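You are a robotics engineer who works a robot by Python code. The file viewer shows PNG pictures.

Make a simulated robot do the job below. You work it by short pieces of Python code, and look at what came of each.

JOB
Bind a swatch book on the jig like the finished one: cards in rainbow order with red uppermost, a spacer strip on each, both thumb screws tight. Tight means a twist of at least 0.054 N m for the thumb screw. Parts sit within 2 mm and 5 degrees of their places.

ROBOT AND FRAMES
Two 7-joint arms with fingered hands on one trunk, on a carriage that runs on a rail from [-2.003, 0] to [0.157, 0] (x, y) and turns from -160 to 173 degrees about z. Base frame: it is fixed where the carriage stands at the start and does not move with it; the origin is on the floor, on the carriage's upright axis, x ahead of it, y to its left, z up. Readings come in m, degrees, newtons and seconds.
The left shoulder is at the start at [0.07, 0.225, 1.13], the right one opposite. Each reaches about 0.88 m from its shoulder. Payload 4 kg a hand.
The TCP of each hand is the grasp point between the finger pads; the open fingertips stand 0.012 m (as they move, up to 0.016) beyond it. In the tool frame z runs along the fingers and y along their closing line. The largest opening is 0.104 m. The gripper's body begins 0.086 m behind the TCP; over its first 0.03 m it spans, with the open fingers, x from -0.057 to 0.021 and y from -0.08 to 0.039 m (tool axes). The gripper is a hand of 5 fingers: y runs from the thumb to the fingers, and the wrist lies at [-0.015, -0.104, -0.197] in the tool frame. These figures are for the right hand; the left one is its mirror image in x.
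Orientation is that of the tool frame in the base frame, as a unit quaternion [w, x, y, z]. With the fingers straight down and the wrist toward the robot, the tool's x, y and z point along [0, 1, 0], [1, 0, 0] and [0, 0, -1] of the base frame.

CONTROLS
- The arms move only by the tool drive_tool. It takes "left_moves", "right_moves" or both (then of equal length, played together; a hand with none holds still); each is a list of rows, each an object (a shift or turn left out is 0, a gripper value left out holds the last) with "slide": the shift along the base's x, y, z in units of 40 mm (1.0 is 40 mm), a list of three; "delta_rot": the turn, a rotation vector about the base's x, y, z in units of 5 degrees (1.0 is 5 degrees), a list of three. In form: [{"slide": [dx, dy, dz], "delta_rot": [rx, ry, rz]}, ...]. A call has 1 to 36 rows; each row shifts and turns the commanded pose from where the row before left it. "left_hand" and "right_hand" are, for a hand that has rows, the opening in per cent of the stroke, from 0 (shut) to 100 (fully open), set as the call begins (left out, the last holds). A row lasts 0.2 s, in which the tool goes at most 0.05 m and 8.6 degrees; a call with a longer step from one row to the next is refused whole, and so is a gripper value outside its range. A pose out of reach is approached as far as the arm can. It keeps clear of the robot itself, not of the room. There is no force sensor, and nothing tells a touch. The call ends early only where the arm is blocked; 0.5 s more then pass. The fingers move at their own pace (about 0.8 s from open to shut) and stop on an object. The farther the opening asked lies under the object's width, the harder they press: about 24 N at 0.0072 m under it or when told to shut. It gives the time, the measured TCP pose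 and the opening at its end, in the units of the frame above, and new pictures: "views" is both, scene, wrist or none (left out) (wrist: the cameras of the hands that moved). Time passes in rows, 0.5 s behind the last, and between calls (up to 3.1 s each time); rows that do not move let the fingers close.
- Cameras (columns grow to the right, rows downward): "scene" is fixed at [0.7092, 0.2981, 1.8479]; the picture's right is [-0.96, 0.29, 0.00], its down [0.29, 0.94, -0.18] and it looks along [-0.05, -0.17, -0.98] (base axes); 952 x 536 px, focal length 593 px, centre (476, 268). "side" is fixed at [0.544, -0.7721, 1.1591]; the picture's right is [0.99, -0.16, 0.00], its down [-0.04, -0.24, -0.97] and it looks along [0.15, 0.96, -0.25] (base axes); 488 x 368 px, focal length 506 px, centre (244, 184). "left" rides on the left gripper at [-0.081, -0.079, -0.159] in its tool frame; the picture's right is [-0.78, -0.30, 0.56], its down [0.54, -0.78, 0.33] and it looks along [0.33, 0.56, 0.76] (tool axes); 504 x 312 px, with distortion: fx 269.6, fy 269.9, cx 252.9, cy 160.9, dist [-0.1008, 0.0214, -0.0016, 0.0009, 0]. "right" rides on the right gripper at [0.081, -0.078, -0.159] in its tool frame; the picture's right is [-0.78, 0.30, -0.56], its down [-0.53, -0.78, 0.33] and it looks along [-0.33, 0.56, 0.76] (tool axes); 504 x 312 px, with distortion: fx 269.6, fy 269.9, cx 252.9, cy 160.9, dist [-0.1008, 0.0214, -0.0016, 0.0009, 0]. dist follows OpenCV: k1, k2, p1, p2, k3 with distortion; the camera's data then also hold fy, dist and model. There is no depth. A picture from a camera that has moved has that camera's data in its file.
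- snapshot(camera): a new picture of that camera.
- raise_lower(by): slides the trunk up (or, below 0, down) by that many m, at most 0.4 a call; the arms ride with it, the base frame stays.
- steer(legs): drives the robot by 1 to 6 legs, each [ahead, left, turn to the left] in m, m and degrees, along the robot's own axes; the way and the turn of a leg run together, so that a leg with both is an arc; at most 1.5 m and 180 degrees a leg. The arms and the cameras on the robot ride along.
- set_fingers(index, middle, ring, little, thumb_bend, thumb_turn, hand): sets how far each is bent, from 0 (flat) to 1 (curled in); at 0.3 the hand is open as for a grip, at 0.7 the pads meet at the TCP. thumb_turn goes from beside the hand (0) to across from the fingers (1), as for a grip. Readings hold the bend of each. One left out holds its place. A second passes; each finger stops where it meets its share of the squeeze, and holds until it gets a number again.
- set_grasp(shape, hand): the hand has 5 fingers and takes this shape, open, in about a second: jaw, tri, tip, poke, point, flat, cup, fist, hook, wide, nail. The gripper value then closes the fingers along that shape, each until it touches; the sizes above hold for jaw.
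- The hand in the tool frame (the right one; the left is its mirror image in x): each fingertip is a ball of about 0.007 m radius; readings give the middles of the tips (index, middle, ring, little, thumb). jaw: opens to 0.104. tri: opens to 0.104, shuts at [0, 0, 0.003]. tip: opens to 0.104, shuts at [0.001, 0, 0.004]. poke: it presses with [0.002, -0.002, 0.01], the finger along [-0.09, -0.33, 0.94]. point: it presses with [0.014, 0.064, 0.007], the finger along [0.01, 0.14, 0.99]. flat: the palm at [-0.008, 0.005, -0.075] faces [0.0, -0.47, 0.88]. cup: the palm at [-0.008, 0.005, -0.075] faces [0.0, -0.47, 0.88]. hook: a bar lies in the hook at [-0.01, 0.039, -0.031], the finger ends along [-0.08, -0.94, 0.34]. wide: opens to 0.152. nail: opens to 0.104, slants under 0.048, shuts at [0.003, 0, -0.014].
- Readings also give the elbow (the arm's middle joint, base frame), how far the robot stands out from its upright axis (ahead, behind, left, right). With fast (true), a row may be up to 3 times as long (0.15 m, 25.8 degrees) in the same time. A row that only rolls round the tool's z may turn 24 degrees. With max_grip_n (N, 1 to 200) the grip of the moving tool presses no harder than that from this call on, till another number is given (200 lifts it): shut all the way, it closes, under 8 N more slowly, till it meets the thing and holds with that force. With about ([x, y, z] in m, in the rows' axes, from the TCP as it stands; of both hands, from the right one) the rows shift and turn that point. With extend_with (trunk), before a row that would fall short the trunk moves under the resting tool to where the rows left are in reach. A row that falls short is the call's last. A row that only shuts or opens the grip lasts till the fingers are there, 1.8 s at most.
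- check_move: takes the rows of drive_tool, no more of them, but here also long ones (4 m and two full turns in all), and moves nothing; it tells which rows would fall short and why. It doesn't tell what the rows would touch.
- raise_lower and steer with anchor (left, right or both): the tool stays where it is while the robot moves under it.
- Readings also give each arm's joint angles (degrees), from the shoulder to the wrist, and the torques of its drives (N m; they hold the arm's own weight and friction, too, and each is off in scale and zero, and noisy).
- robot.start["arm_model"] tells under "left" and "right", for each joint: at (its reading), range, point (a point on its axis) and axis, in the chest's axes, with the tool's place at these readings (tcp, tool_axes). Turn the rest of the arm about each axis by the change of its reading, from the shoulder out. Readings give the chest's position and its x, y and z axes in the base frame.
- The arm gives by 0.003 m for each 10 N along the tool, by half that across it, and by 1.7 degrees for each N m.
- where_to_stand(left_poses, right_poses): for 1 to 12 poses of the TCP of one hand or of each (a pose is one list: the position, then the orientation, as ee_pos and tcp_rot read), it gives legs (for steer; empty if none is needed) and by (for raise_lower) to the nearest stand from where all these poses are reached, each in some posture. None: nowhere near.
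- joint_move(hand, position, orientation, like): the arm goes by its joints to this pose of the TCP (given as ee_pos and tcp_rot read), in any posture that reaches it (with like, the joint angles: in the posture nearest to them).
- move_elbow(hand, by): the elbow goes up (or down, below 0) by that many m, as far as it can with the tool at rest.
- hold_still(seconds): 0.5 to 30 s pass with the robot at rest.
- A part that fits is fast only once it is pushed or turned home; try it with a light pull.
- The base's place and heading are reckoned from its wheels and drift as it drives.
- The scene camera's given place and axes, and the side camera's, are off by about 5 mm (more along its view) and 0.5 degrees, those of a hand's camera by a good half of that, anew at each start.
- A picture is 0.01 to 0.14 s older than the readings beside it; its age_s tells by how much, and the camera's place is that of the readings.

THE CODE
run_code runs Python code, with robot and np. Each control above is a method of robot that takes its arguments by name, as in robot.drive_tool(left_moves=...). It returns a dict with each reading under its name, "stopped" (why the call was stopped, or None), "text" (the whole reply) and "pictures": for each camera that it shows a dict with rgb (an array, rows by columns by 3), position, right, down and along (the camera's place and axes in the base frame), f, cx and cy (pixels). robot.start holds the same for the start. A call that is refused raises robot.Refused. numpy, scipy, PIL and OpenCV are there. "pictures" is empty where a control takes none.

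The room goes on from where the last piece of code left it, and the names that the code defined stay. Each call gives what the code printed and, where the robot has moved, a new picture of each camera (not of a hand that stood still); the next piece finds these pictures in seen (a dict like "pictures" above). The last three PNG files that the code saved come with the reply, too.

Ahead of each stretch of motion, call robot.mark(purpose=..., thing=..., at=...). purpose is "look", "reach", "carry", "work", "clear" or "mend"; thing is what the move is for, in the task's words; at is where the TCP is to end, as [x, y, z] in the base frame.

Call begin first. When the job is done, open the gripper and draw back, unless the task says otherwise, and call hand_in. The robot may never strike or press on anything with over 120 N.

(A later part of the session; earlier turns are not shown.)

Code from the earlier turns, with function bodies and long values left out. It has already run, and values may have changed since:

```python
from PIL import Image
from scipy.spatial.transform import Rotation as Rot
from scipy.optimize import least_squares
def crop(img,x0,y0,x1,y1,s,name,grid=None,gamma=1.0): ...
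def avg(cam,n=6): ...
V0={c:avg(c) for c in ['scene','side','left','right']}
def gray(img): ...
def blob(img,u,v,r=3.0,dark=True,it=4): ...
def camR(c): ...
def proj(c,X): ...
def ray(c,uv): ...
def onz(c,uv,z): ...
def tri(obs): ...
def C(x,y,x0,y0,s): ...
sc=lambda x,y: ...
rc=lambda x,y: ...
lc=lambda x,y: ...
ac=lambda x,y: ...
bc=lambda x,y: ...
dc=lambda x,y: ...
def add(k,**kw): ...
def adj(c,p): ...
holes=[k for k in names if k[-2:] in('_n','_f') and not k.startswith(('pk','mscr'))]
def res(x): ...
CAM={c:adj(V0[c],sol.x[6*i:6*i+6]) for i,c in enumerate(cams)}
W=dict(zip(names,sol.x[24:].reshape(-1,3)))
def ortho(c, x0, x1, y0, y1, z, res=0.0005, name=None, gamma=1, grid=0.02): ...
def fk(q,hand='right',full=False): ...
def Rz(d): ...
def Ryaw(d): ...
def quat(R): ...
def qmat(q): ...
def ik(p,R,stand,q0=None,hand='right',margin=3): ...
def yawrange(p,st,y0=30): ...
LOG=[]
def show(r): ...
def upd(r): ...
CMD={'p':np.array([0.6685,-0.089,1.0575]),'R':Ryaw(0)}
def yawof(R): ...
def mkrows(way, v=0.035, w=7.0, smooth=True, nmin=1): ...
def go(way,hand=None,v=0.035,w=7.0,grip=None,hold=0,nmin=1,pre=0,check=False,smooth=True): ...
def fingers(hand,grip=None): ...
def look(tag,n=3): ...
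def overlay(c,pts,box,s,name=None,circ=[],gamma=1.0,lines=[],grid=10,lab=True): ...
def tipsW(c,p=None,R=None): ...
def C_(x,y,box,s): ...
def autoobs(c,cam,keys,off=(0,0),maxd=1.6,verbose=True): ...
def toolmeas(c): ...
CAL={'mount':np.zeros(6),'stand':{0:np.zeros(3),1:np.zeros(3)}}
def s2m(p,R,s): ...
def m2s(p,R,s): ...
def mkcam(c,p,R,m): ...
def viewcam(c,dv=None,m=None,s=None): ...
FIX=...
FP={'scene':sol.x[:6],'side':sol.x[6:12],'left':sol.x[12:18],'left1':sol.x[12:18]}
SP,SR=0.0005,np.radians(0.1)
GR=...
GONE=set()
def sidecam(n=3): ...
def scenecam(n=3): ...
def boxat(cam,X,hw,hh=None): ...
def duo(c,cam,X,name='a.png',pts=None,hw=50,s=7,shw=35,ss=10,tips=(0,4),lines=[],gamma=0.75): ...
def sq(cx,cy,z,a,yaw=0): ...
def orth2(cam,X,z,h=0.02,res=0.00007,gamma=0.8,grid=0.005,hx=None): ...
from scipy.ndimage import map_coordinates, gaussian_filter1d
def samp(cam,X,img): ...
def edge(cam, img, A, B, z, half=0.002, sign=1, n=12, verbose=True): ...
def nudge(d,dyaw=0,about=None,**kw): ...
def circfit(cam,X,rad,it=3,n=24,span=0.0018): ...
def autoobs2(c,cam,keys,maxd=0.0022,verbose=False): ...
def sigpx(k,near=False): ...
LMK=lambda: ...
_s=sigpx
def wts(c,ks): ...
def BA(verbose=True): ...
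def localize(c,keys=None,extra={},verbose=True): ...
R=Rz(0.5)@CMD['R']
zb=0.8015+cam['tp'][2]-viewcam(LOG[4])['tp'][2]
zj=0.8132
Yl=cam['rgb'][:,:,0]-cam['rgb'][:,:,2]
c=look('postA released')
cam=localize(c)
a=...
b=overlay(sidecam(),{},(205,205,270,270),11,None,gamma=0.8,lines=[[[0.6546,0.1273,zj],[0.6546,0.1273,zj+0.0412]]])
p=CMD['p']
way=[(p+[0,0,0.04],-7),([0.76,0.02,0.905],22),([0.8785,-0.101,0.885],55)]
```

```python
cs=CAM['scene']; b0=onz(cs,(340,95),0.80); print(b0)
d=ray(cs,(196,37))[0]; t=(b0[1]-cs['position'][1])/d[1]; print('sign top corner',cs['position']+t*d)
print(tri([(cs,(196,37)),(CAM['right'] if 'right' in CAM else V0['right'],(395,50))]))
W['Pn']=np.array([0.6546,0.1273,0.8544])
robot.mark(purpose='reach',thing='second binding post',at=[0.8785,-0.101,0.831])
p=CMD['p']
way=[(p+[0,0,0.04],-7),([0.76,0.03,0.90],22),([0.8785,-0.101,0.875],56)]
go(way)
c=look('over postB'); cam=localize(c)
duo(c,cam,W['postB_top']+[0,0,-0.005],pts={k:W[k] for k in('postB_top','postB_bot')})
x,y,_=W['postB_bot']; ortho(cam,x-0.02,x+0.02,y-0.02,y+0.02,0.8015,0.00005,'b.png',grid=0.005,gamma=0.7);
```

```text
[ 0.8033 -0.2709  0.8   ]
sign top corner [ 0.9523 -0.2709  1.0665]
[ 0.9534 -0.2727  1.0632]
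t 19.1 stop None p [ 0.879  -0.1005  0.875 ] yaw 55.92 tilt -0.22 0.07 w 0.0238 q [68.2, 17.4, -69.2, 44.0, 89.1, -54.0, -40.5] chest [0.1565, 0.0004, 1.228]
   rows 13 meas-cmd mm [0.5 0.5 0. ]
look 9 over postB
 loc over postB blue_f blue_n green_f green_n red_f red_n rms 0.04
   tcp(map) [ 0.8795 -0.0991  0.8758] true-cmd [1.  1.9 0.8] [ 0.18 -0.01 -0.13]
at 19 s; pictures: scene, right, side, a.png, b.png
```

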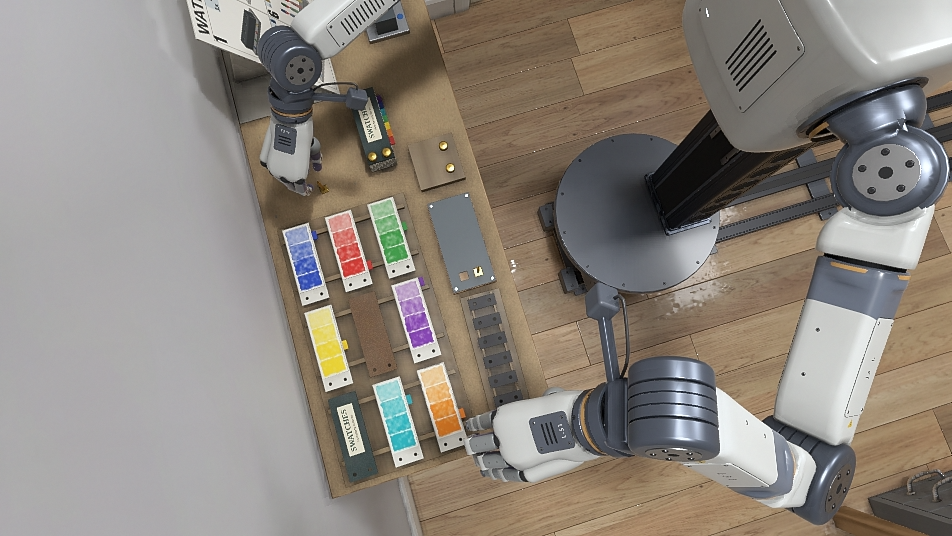

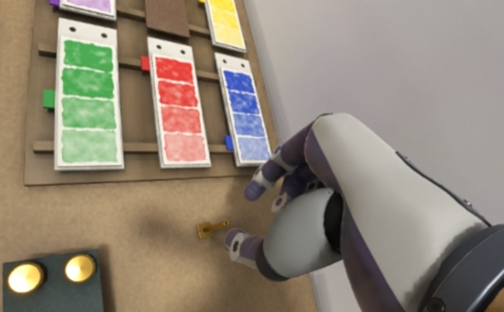

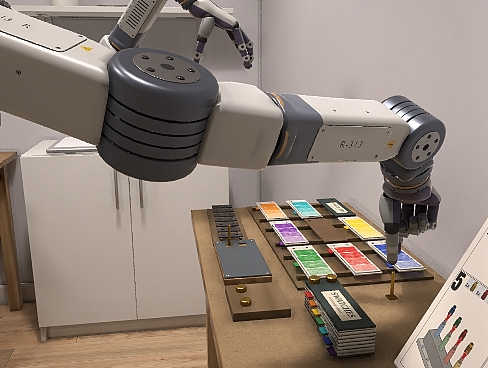

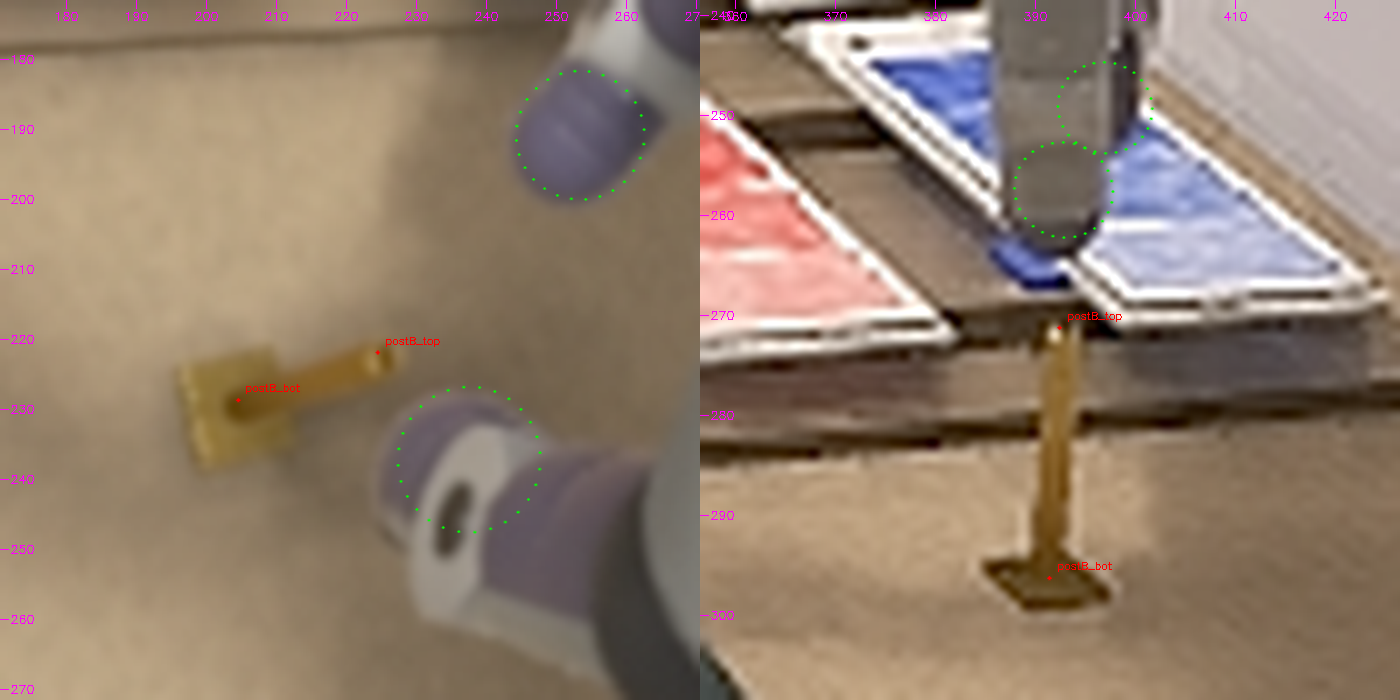

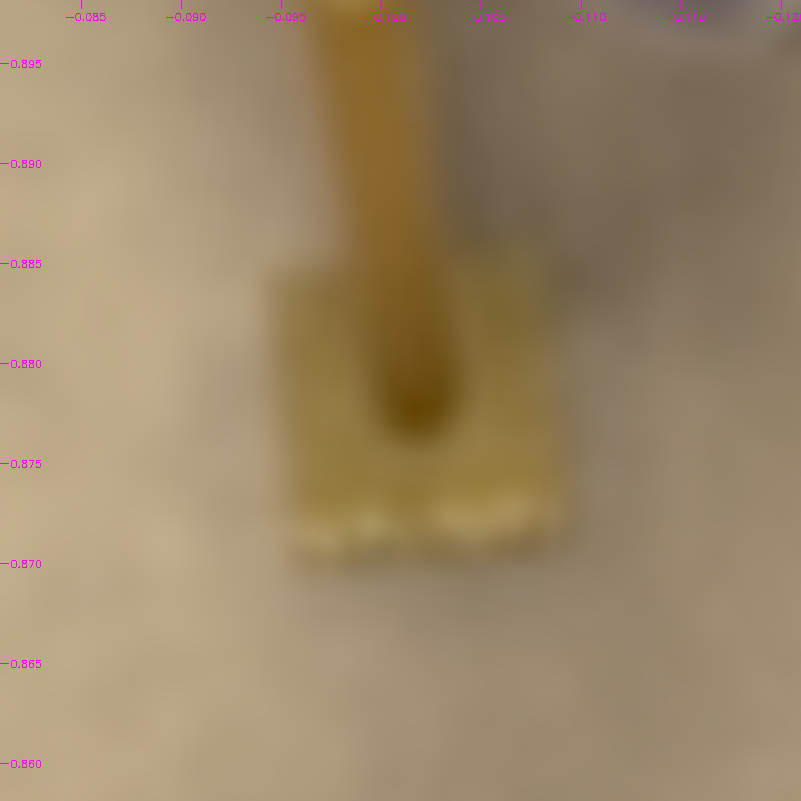

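```python
Bl=cam['rgb'][:,:,2]
e1=edge(cam,Bl,(0.872,-0.0952),(0.883,-0.0943),0.8015,sign=1); e2=edge(cam,Bl,(0.873,-0.1093),(0.881,-0.1085),0.8015,sign=-1); e3=edge(cam,Bl,(0.870,-0.097),(0.871,-0.107),0.8015,sign=-1)
c['obs'].update(postB_top=C_(380,361,boxat(cam,W['postB_top']+[0,0,-0.005],50),7),postB_bot=proj(cam,[0.8782,-0.1017,0.8015])[0])
def err(c,cam):  # true (map) minus commanded position
    return cam['tp']-c['cmd_p']
pB=np.array([0.8782,-0.1017,0.831]); tgt=pB+Ryaw(56)@np.array([-0.0005,0.0025,0])-0.8*err(c,cam); print(tgt)
go((tgt,56),v=0.02)
c=look('at postB'); cam=localize(c)
duo(c,cam,cam['tp'],pts={'b':np.array([0.8782,-0.1017,0.8015]),'t':np.array([0.8782,-0.1017,0.8427])})
```

```text
edge mid [ 0.8775 -0.0948] ang 5.46 rms mm 0.03
edge mid [ 0.877  -0.1093] ang 10.63 rms mm 0.20
edge mid [ 0.8698 -0.1021] ang -86.03 rms mm 0.11
[ 0.8792 -0.1014  0.8304]
t 20.2 stop None p [ 0.8805 -0.1021  0.8315] yaw 55.92 tilt -0.03 -0.11 w 0.0238 q [65.1, 13.8, -67.5, 36.5, 89.7, -51.3, -47.2] chest [0.1563, 0.0004, 1.228]
   rows 3 meas-cmd mm [ 1.303  -0.6722  1.1216]
look 10 at postB
 loc at postB blue_f blue_n red_f red_n rms 0.06
   tcp(map) [ 0.8803 -0.1007  0.8317] true-cmd [1.1 0.7 1.3] [ 0.05 -0.14 -0.07]
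at 20 s; pictures: scene, right, side, a.png
```

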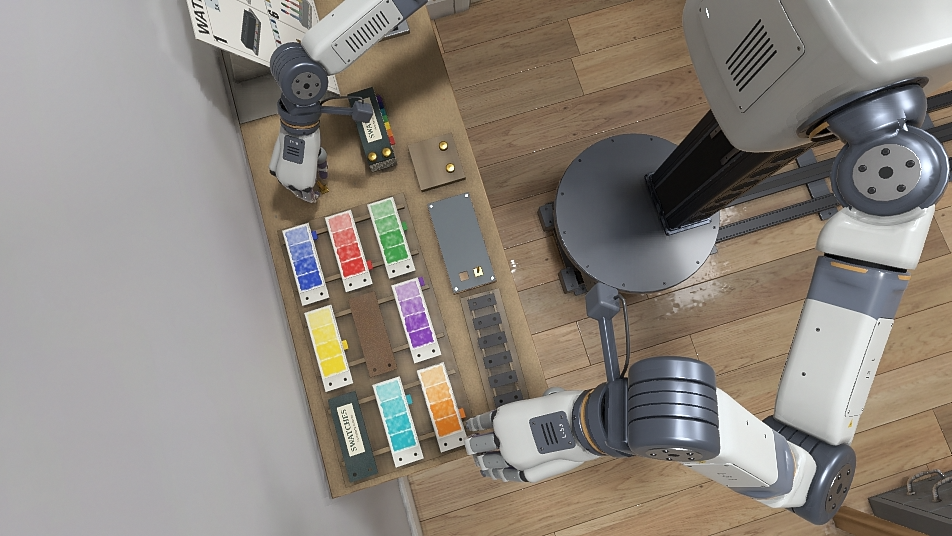

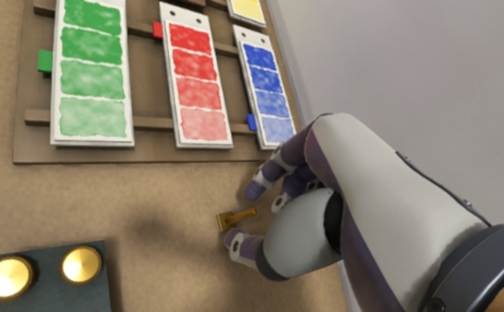

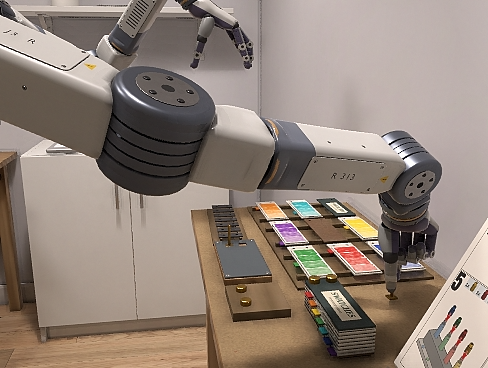

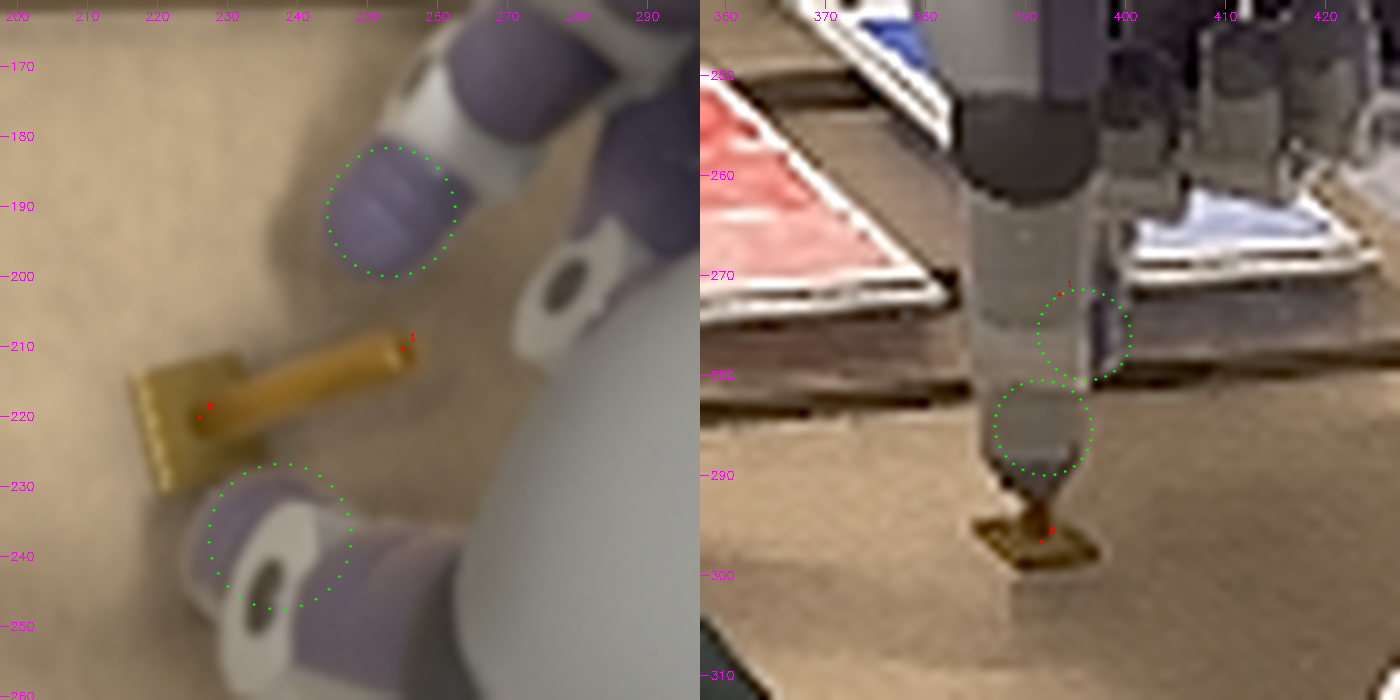

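```python
r=fingers(0,grip=7)
c=look('postB pinched'); cam=localize(c)
a=overlay(cam,{},(205,190,270,245),11,None,gamma=0.7)
b=orth2(cam,[0.8775,-0.1025],0.8015,h=0.018,res=0.00006,gamma=0.7)
Image.fromarray(np.hstack([a[:600],b[:600]])).save('a.png')
```

```text
t 21.5 stop None p [ 0.8806 -0.1023  0.8315] yaw 55.81 tilt 0.00 0.00 w 0.0019 q [65.1, 13.9, -67.5, 36.5, 89.6, -51.3, -47.1] chest [0.1564, 0.0003, 1.228]
   tips [[0.0018, 0.0069, 0.0047], [-0.0084, -0.0052, -0.0483], [-0.0252, -0.0069, -0.0569], [-0.0361, -0.0081, -0.0632], [0.0, -0.0077, 0.0034]] [0.69, 0.94, 0.96, 0.97, 0.69, 1.0]
look 11 postB pinched
 loc postB pinched blue_f blue_n red_f red_n rms 0.06
   tcp(map) [ 0.8804 -0.1011  0.8316] true-cmd [1.2 0.3 1.3] [ 0.05 -0.11 -0.11]
at 21 s; pictures: scene, right, side, a.png
```

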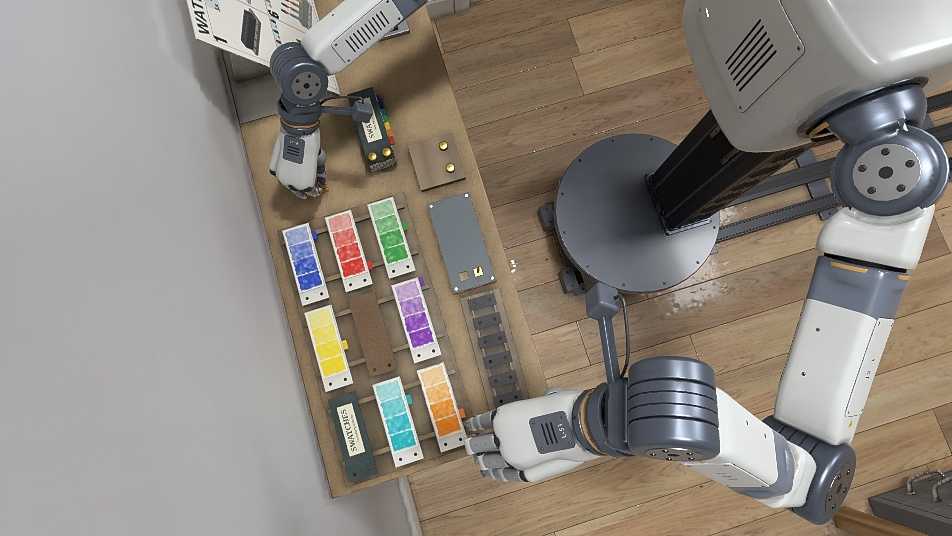

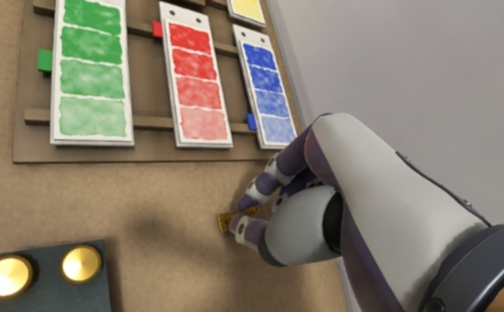

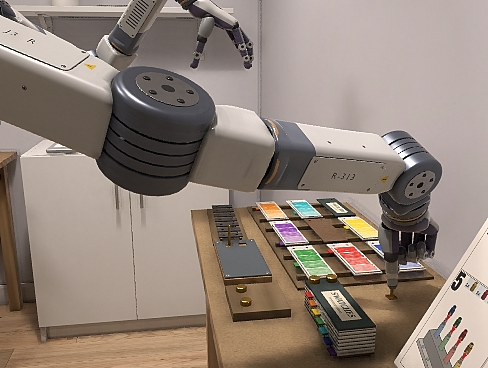

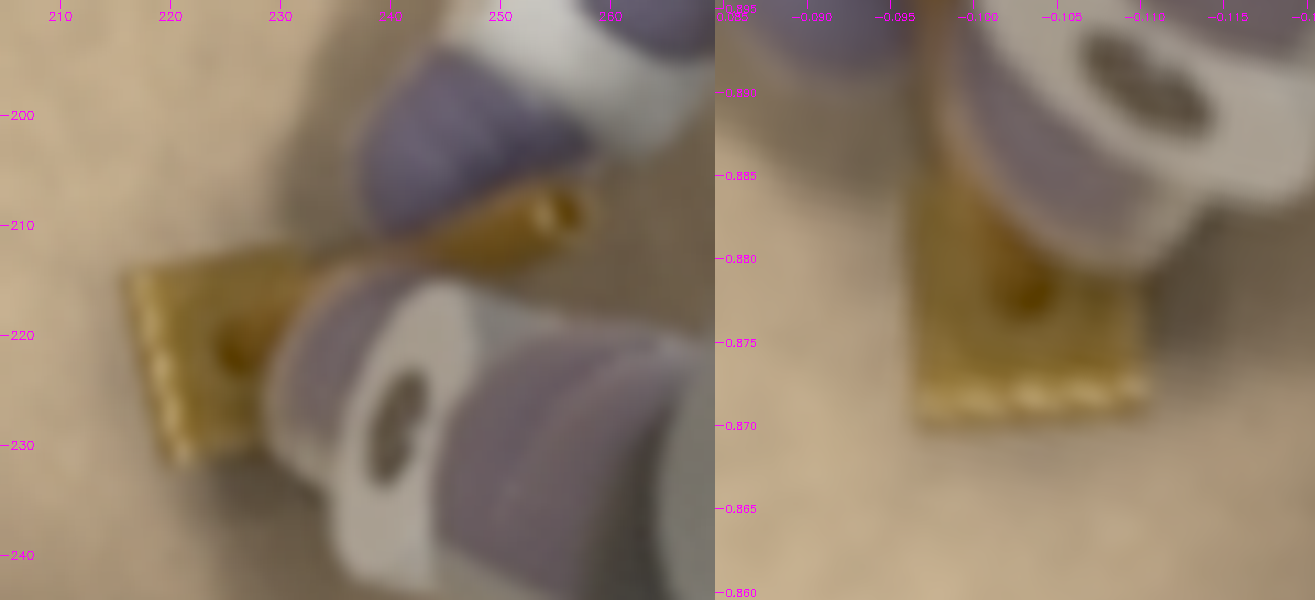

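```python
offB=cam['tR'].T@(np.array([0.8783,-0.1032,0.8015])-cam['tp']); print(offB)
PKF=np.array([0.6807,0.1275,0.8132]); yw=52
tgt=PKF+[0,0,0.0062]-Ryaw(yw)@offB-np.array([0.0003,0.0002,0.0005]); print(tgt)
robot.mark(purpose='carry',thing='second binding post',at=[float(x) for x in tgt])
way=[([0.877,-0.098,0.862],56),([0.78,0.02,0.875],54),([tgt[0]+0.008,tgt[1]-0.008,0.862],yw),(tgt,yw)]
go(way,v=0.03)
c=look('postB over pocket'); cam=localize(c); zb=(cam['tp']+cam['tR']@offB)[2]; print(cam['tp']+cam['tR']@offB)
L=[sq(*PKF,0.0148),sq(PKF[0],PKF[1],zb,0.014),[[PKF[0],PKF[1],zb],[PKF[0],PKF[1],zb+0.0412]]]
sd=sidecam(); c['side']=sd['rgb']
a=overlay(cam,{'Pn':W['Pn']},(175,180,270,260),9,None,lines=L,gamma=0.7); b=overlay(sd,{},(215,205,265,265),12,None,lines=L,gamma=0.8)
Image.fromarray(np.hstack([a,b])).save('a.png')
Image.fromarray(orth2(cam,PKF+[-0.012,0,0],zb,h=0.02,hx=0.03,res=0.00006,gamma=0.7)).save('b.png')
```

```text
[ 0.0006 -0.0029  0.0301]
[0.6827 0.1292 0.849 ]
t 24.8 stop None p [0.6845 0.1301 0.8507] yaw 51.83 tilt 0.15 0.07 w 0.0004 q [61.2, 9.7, -83.8, 84.3, 45.9, -54.2, 27.0] chest [0.1564, 0.0003, 1.228]
   rows 14 meas-cmd mm [1.8317 0.8598 1.6735]
look 12 postB over pocket
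 loc postB over pocket back_f back_n cyan_f cyan_n front_f j_ln s0_f s0_n s1_f s1_n s2_f s2_n s3_f s3_n s4_f s4_n violet_f violet_n yellow_f yellow_n rms 0.10
   tcp(map) [0.6838 0.1312 0.8494] true-cmd [1.1 1.9 0.4] [-0.08  0.09 -0.13]
[0.6814 0.1292 0.8193]
at 25 s; pictures: scene, right, side, a.png, b.png
```

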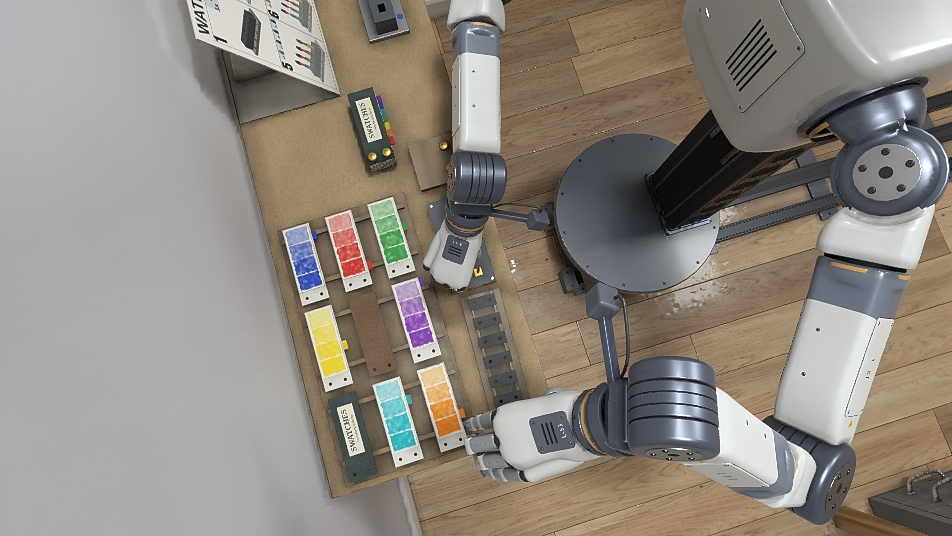

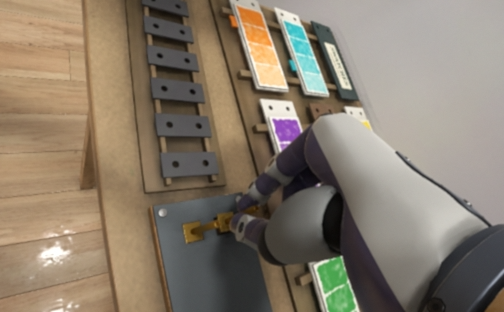

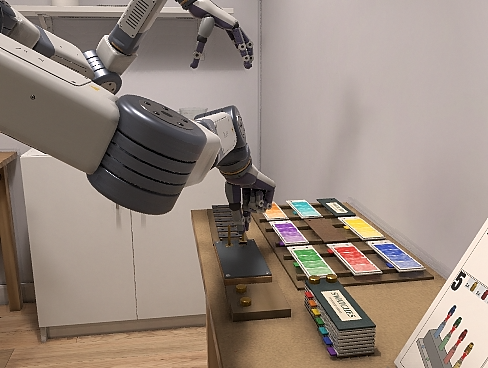

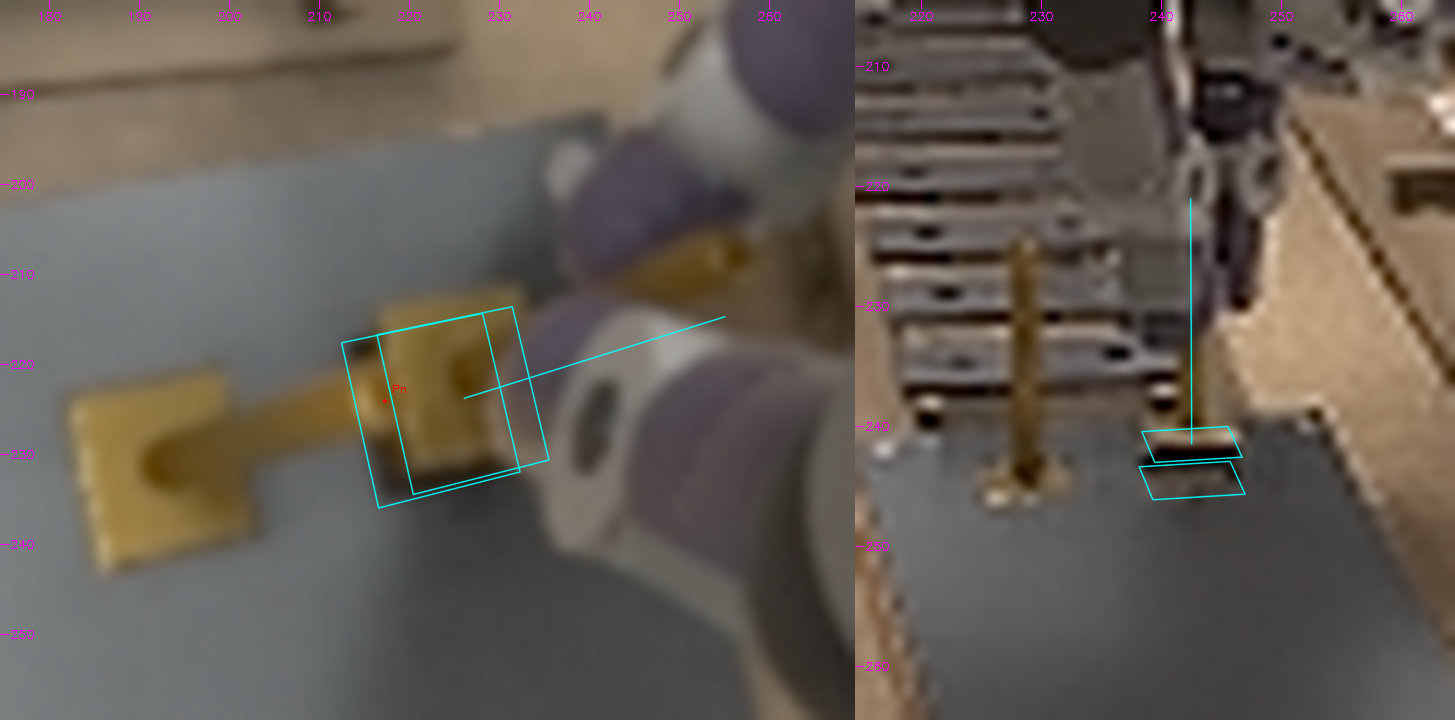

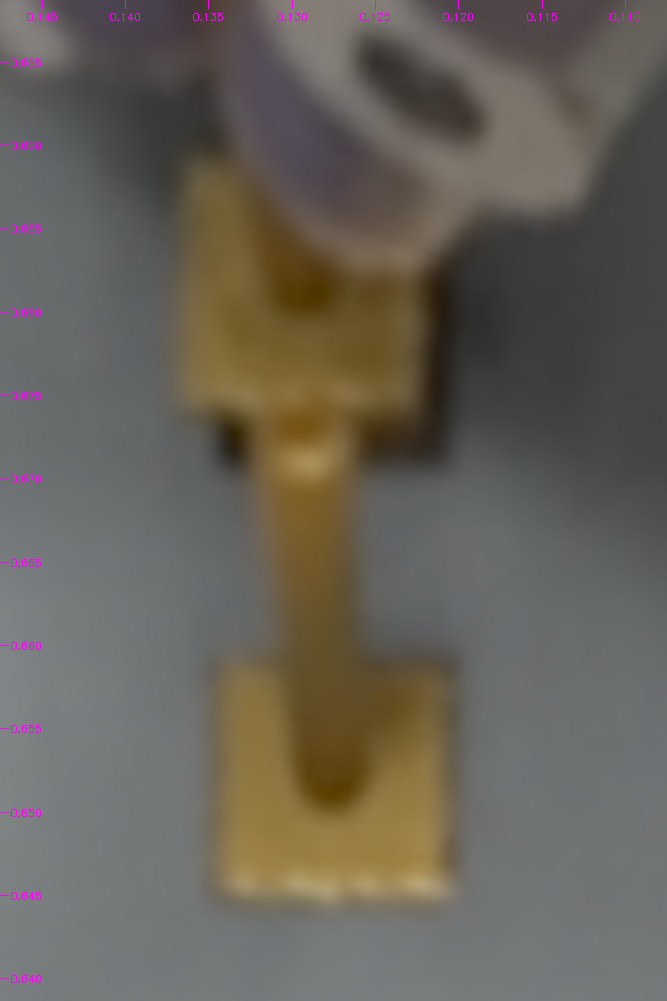

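```python
BA(verbose=6)
cam=viewcam(LOG[12]); zb=0.8015+cam['tp'][2]-viewcam(LOG[11])['tp'][2]; print(cam['tp'],zb)
Yl=cam['rgb'][:,:,0]-cam['rgb'][:,:,2]; G=gray(cam['rgb'])
print('held'); edge(cam,Yl,(0.6765,0.137),(0.6875,0.1363),zb,sign=-1); edge(cam,Yl,(0.6755,0.1225),(0.6815,0.122),zb,sign=1); edge(cam,Yl,(0.674,0.136),(0.674,0.1335),zb,sign=1); edge(cam,G,(0.6738,0.1252),(0.6738,0.1232),zb,sign=1)
print('seated'); edge(cam,Yl,(0.649,0.1345),(0.659,0.1345),0.8132,sign=-1); edge(cam,Yl,(0.649,0.120),(0.659,0.120),0.8132,sign=1); edge(cam,Yl,(0.647,0.133),(0.647,0.122),0.8132,sign=1); edge(cam,Yl,(0.6618,0.124),(0.6618,0.1215),0.8132,sign=-1)
print('pocket'); edge(cam,G,(0.6735,0.124),(0.6735,0.1215),0.8132,sign=-1,half=0.0015); edge(cam,G,(0.675,0.120),(0.683,0.120),0.8132,sign=-1,half=0.0012)
b=(175,180,270,260); print('top held',onz(cam,C_(737,255,b,9),zb+0.0412),'top seated',onz(cam,C_(386,401,b,9),0.8544))
```

```text
cost 135 n 734 par 252 mount mm [-0.4258  2.3133 -1.2335] deg [-0.0426 -0.1663  0.2476] sd [0.4954 0.5019 1.0677]
stands {0: array([-0.0002, -0.0006, -0.0003]), 1: array([-0.,  0.,  0.])}
postA down 18 dv [ 0.44 -0.08  0.19] [ 0.01 -0.01 -0.01] rms 0.07 true-cmd [0.7 0.5 1.6]
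postA released 18 dv [ 0.19 -0.04 -0.  ] [0.06 0.02 0.01] rms 0.06 true-cmd [1.  0.3 1. ]
over postB 8 dv [0.18 0.65 0.06] [ 0.01  0.01 -0.05] rms 0.10 true-cmd [0.7 0.9 0.8]
at postB 4 dv [-0.09  0.21  0.17] [0.02 0.   0.02] rms 0.03 true-cmd [ 0.8 -0.1  1.2]
postB pinched 4 dv [-0.04  0.01  0.08] [ 0.01 -0.02  0.02] rms 0.02 true-cmd [ 0.9 -0.5  1.1]
postB over pocket 20 dv [ 0.09 -0.07 -0.63] [-0.05 -0.01 -0.02] rms 0.06 true-cmd [1.1 0.8 0.4]
[0.6838 0.13   0.8494] 0.8194058569424989
held
edge mid [0.682  0.1362] ang -2.54 rms mm 0.05
edge mid [0.6785 0.122 ] ang -5.09 rms mm 0.05
edge mid [0.675  0.1348] ang -93.90 rms mm 0.01
edge mid [0.6751 0.1242] ang -89.74 rms mm 0.05
seated
edge mid [0.654  0.1345] ang -0.70 rms mm 0.03
edge mid [0.654  0.1203] ang -0.51 rms mm 0.05
edge mid [0.6482 0.1275] ang -90.32 rms mm 0.02
edge mid [0.6627 0.1227] ang -88.24 rms mm 0.02
pocket
edge mid [0.6745 0.1227] ang -88.33 rms mm 0.01
edge mid [0.679 0.12 ] ang -1.53 rms mm 0.05
top held [0.6844 0.1314 0.8606] top seated [0.6559 0.1269 0.8544]
at 25 s; pictures: none, as the robot has not moved
```

```python
def adjust(cam,point,d,rv,**kw):
    # turn by rv (degrees) about point (map frame) and shift by d
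    Q=Rot.from_rotvec(rv,degrees=True).as_matrix(); a=np.array(point)-cam['tp']
    return (CMD['p']+np.array(d)+a-Q@a, Q@CMD['R'])
B=np.array([0.6827,0.1292,zb]); offB=cam['tR'].T@(B-cam['tp'])
go(adjust(cam,B,[-0.001,-0.0018,-0.003],[3.4,-1.4,3.0]),nmin=3)
c=look('postB at rim'); cam=localize(c); B=cam['tp']+cam['tR']@offB; zb=B[2]; print(B)
Yl=cam['rgb'][:,:,0]-cam['rgb'][:,:,2]; G=gray(cam['rgb'])
print('held'); edge(cam,Yl,(0.6765,0.1345),(0.6865,0.1345),zb,sign=-1); edge(cam,Yl,(0.6755,0.1203),(0.6815,0.1203),zb,sign=1); edge(cam,Yl,(0.674,0.134),(0.674,0.132),zb,sign=1); edge(cam,Yl,(0.674,0.1232),(0.674,0.1212),zb,sign=1)
print('seated'); edge(cam,Yl,(0.649,0.1345),(0.659,0.1345),0.8132,sign=-1); edge(cam,Yl,(0.649,0.120),(0.659,0.120),0.8132,sign=1); edge(cam,Yl,(0.648,0.133),(0.648,0.122),0.8132,sign=1); edge(cam,Yl,(0.6625,0.124),(0.6625,0.1215),0.8132,sign=-1)
PKF=np.array([0.6817,0.1274,0.8132]); L=[sq(*PKF,0.0148),[[PKF[0],PKF[1],zb],[PKF[0],PKF[1],zb+0.0412]]]
a=overlay(cam,{},(175,180,270,260),9,None,lines=L,gamma=0.7); b=orth2(cam,PKF+[-0.012,0,0],zb,h=0.02,hx=0.03,res=0.00008,gamma=0.7)
Image.fromarray(np.hstack([a,b[:720]])).save('a.png')
```

```text
t 25.6 stop None p [0.6807 0.1256 0.8461] yaw 54.92 tilt -3.38 0.71 w 0.0003 q [60.3, 12.5, -84.5, 86.2, 46.4, -48.7, 24.2] chest [0.1562, -0.0009, 1.2295]
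   rows 3 meas-cmd mm [-0.238  -0.0962  0.0597]
look 13 postB at rim
 loc postB at rim cyan_f cyan_n front_f j_ln orange_f orange_n s0_f s0_n s1_f s1_n s2_f s2_n s3_f s3_n s4_f s4_n violet_f violet_n rms 0.09
   tcp(map) [0.6808 0.1256 0.8465] true-cmd [-0.1 -0.1  0.4] [-0.28 -0.03 -0.12]
[0.6804 0.1265 0.8164]
held
edge mid [0.6815 0.1347] ang -15.48 rms mm 0.39
edge mid [0.6785 0.1192] ang -1.41 rms mm 0.01
edge mid [0.6746 0.133 ] ang -79.06 rms mm 0.12
edge mid [0.6729 0.1222] ang -89.58 rms mm 0.01
seated
edge mid [0.654  0.1347] ang 0.20 rms mm 0.03
edge mid [0.654  0.1206] ang -0.71 rms mm 0.02
edge mid [0.6485 0.1275] ang -90.49 rms mm 0.03
edge mid [0.6629 0.1227] ang -87.98 rms mm 0.03
at 26 s; pictures: scene, right, side, a.png
```

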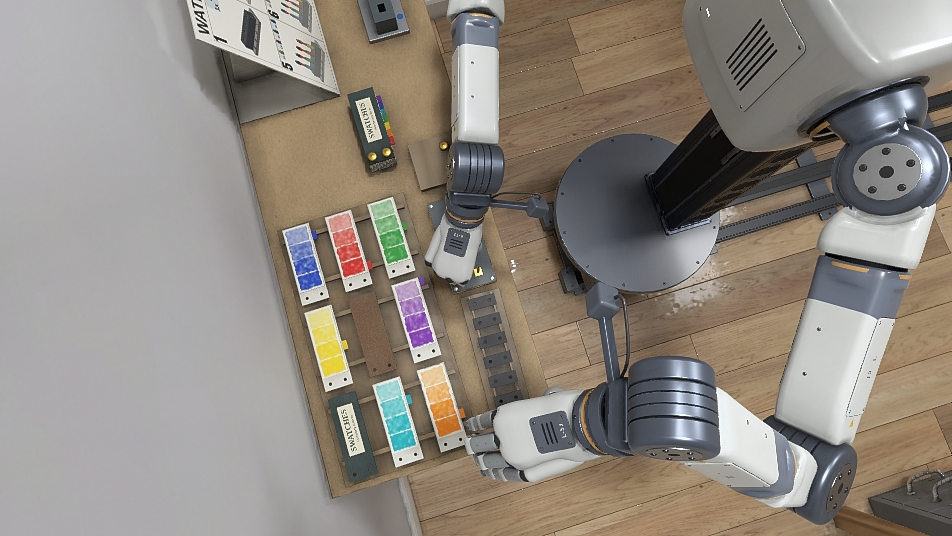

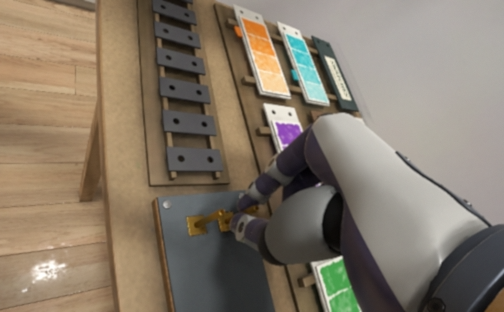

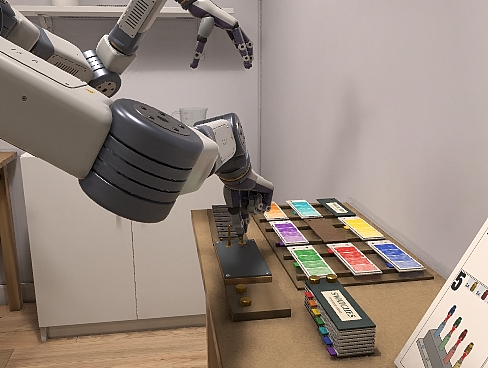

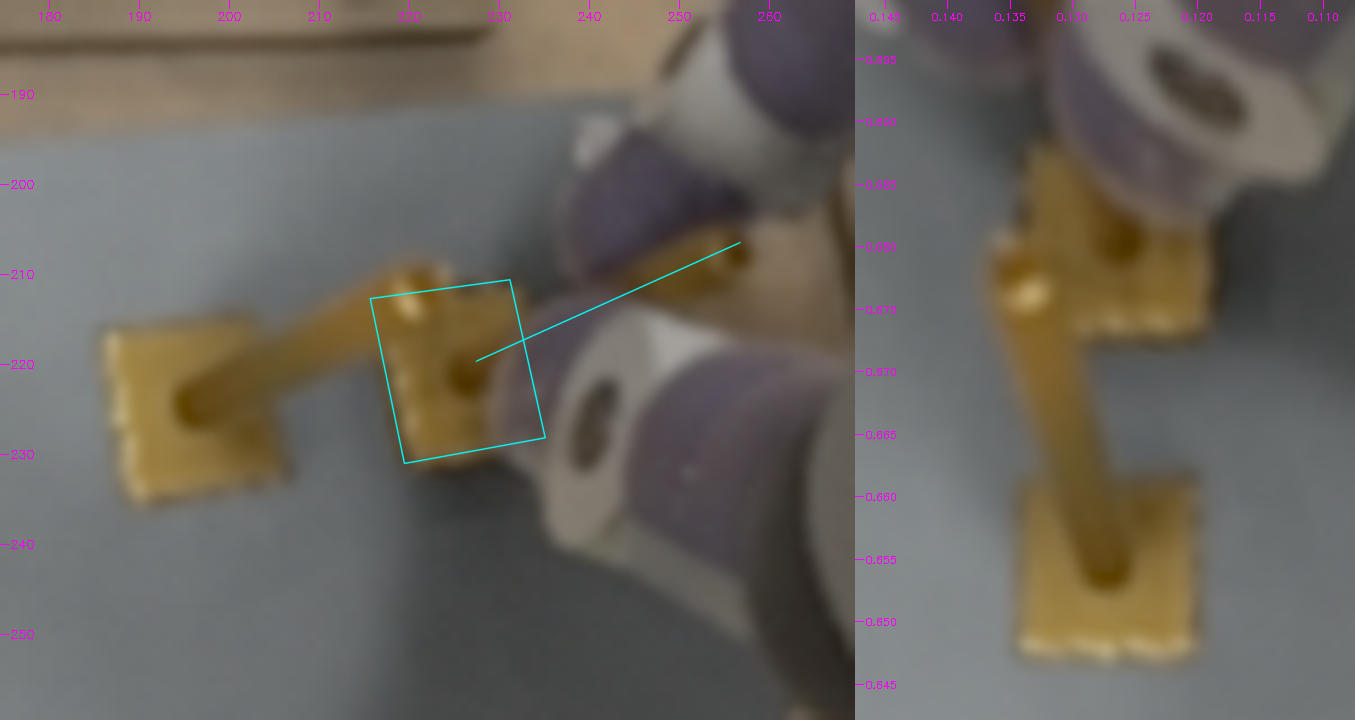

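```python
nudge([0.0012,0.0012,-0.0005])
c=look('postB at rim 2'); cam=localize(c); B=cam['tp']+cam['tR']@offB; zb=B[2]; print(B)
Yl=cam['rgb'][:,:,0]-cam['rgb'][:,:,2]; G=gray(cam['rgb'])
print('held'); edge(cam,Yl,(0.6825,0.1345),(0.6875,0.1345),zb,sign=-1); edge(cam,Yl,(0.6755,0.1203),(0.6815,0.1203),zb,sign=1);  edge(cam,Yl,(0.674,0.127),(0.674,0.1212),zb,sign=1)
print('seated'); edge(cam,Yl,(0.649,0.1345),(0.659,0.1345),0.8132,sign=-1); edge(cam,Yl,(0.649,0.120),(0.659,0.120),0.8132,sign=1); edge(cam,Yl,(0.648,0.133),(0.648,0.122),0.8132,sign=1)
a=overlay(cam,{},(175,180,270,260),9,None,lines=L,gamma=0.7); b=orth2(cam,PKF+[-0.012,0,0],zb,h=0.02,hx=0.03,res=0.00008,gamma=0.7)
Image.fromarray(np.hstack([a,b[:720]])).save('a.png')
```

```text
t 26.0 stop None p [0.6828 0.1267 0.8456] yaw 54.92 tilt -3.71 0.81 w 0.0003 q [60.1, 12.4, -84.4, 85.6, 46.5, -48.0, 23.9] chest [0.1563, -0.0008, 1.2295]
   rows 1 meas-cmd mm [ 0.662  -0.1962  0.0597]
look 14 postB at rim 2
 loc postB at rim 2 cyan_f cyan_n front_f j_ln orange_f orange_n s0_f s0_n s1_f s1_n s2_f s2_n s3_f s3_n s4_f s4_n violet_f violet_n rms 0.08
   tcp(map) [0.6825 0.1274 0.8455] true-cmd [ 0.4  0.5 -0. ] [ 0.17 -0.16 -0.02]
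[0.6823 0.1285 0.8155]
held
edge mid [0.685 0.135] ang -0.01 rms mm 0.06
edge mid [0.6785 0.1206] ang -2.92 rms mm 0.04
edge mid [0.6743 0.1241] ang -88.62 rms mm 0.02
seated
edge mid [0.654  0.1348] ang -0.10 rms mm 0.03
edge mid [0.654  0.1205] ang -0.08 rms mm 0.02
edge mid [0.6485 0.1275] ang -90.45 rms mm 0.03
at 26 s; pictures: scene, side, a.png
```

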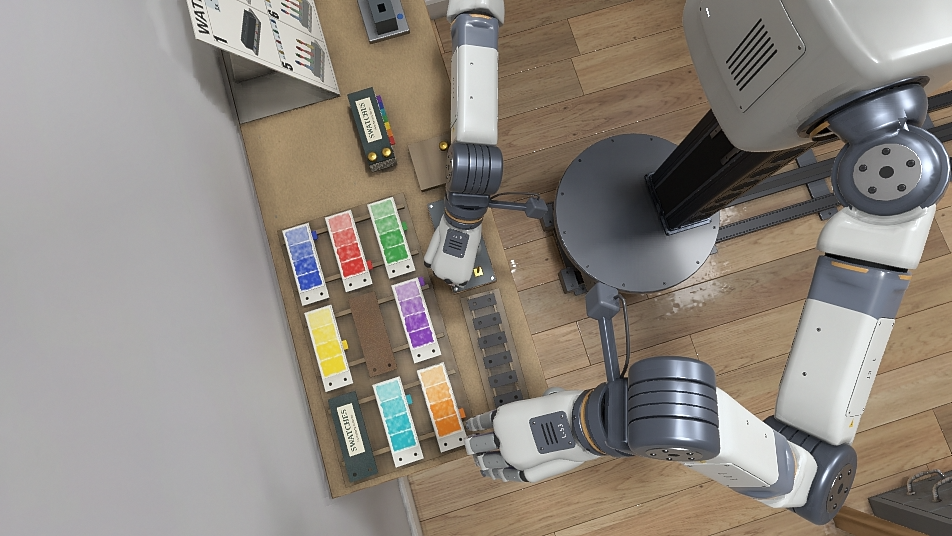

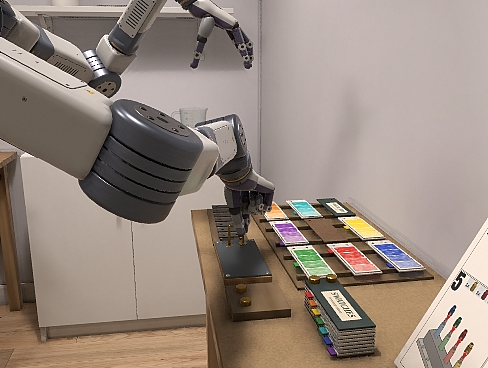

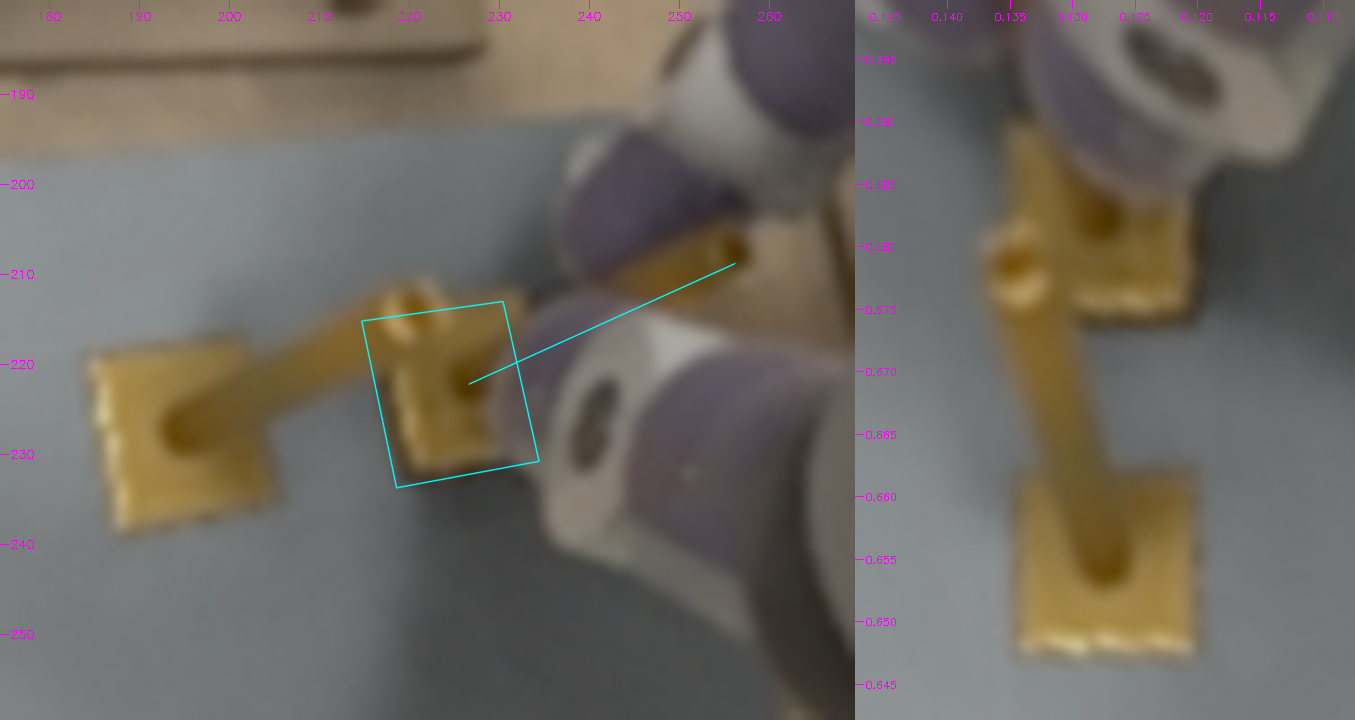

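```python
nudge([-0.0002,-0.0003,-0.003],nmin=2)
c=look('postB down'); cam=localize(c); B=cam['tp']+cam['tR']@offB; zb=B[2]; print(B)
L=[sq(*PKF,0.0148),[[PKF[0],PKF[1],0.8132],[PKF[0],PKF[1],0.8132+0.0412]]]
a=overlay(cam,{},(175,180,270,260),9,None,lines=L,gamma=0.7); b=overlay(sidecam(),{},(215,205,265,265),12,None,gamma=0.7)
Image.fromarray(np.hstack([a,b[:720]])).save('a.png')
```

```text
t 26.7 stop None p [0.6828 0.1261 0.8424] yaw 54.92 tilt -3.71 0.81 w 0.0003 q [59.9, 12.3, -84.5, 85.4, 46.4, -47.7, 23.8] chest [0.1563, -0.0009, 1.2295]
   rows 2 meas-cmd mm [ 0.862  -0.4962 -0.1403]
look 15 postB down
 loc postB down cyan_f cyan_n front_f j_ln orange_f orange_n s0_f s0_n s1_f s1_n s2_f s2_n s3_f s3_n s4_f s4_n s5_f violet_f violet_n rms 0.07
   tcp(map) [0.6827 0.1272 0.8431] true-cmd [0.7 0.6 0.6] [ 0.17 -0.11 -0.06]
[0.6824 0.1282 0.8131]
at 27 s; pictures: scene, side, a.png
```

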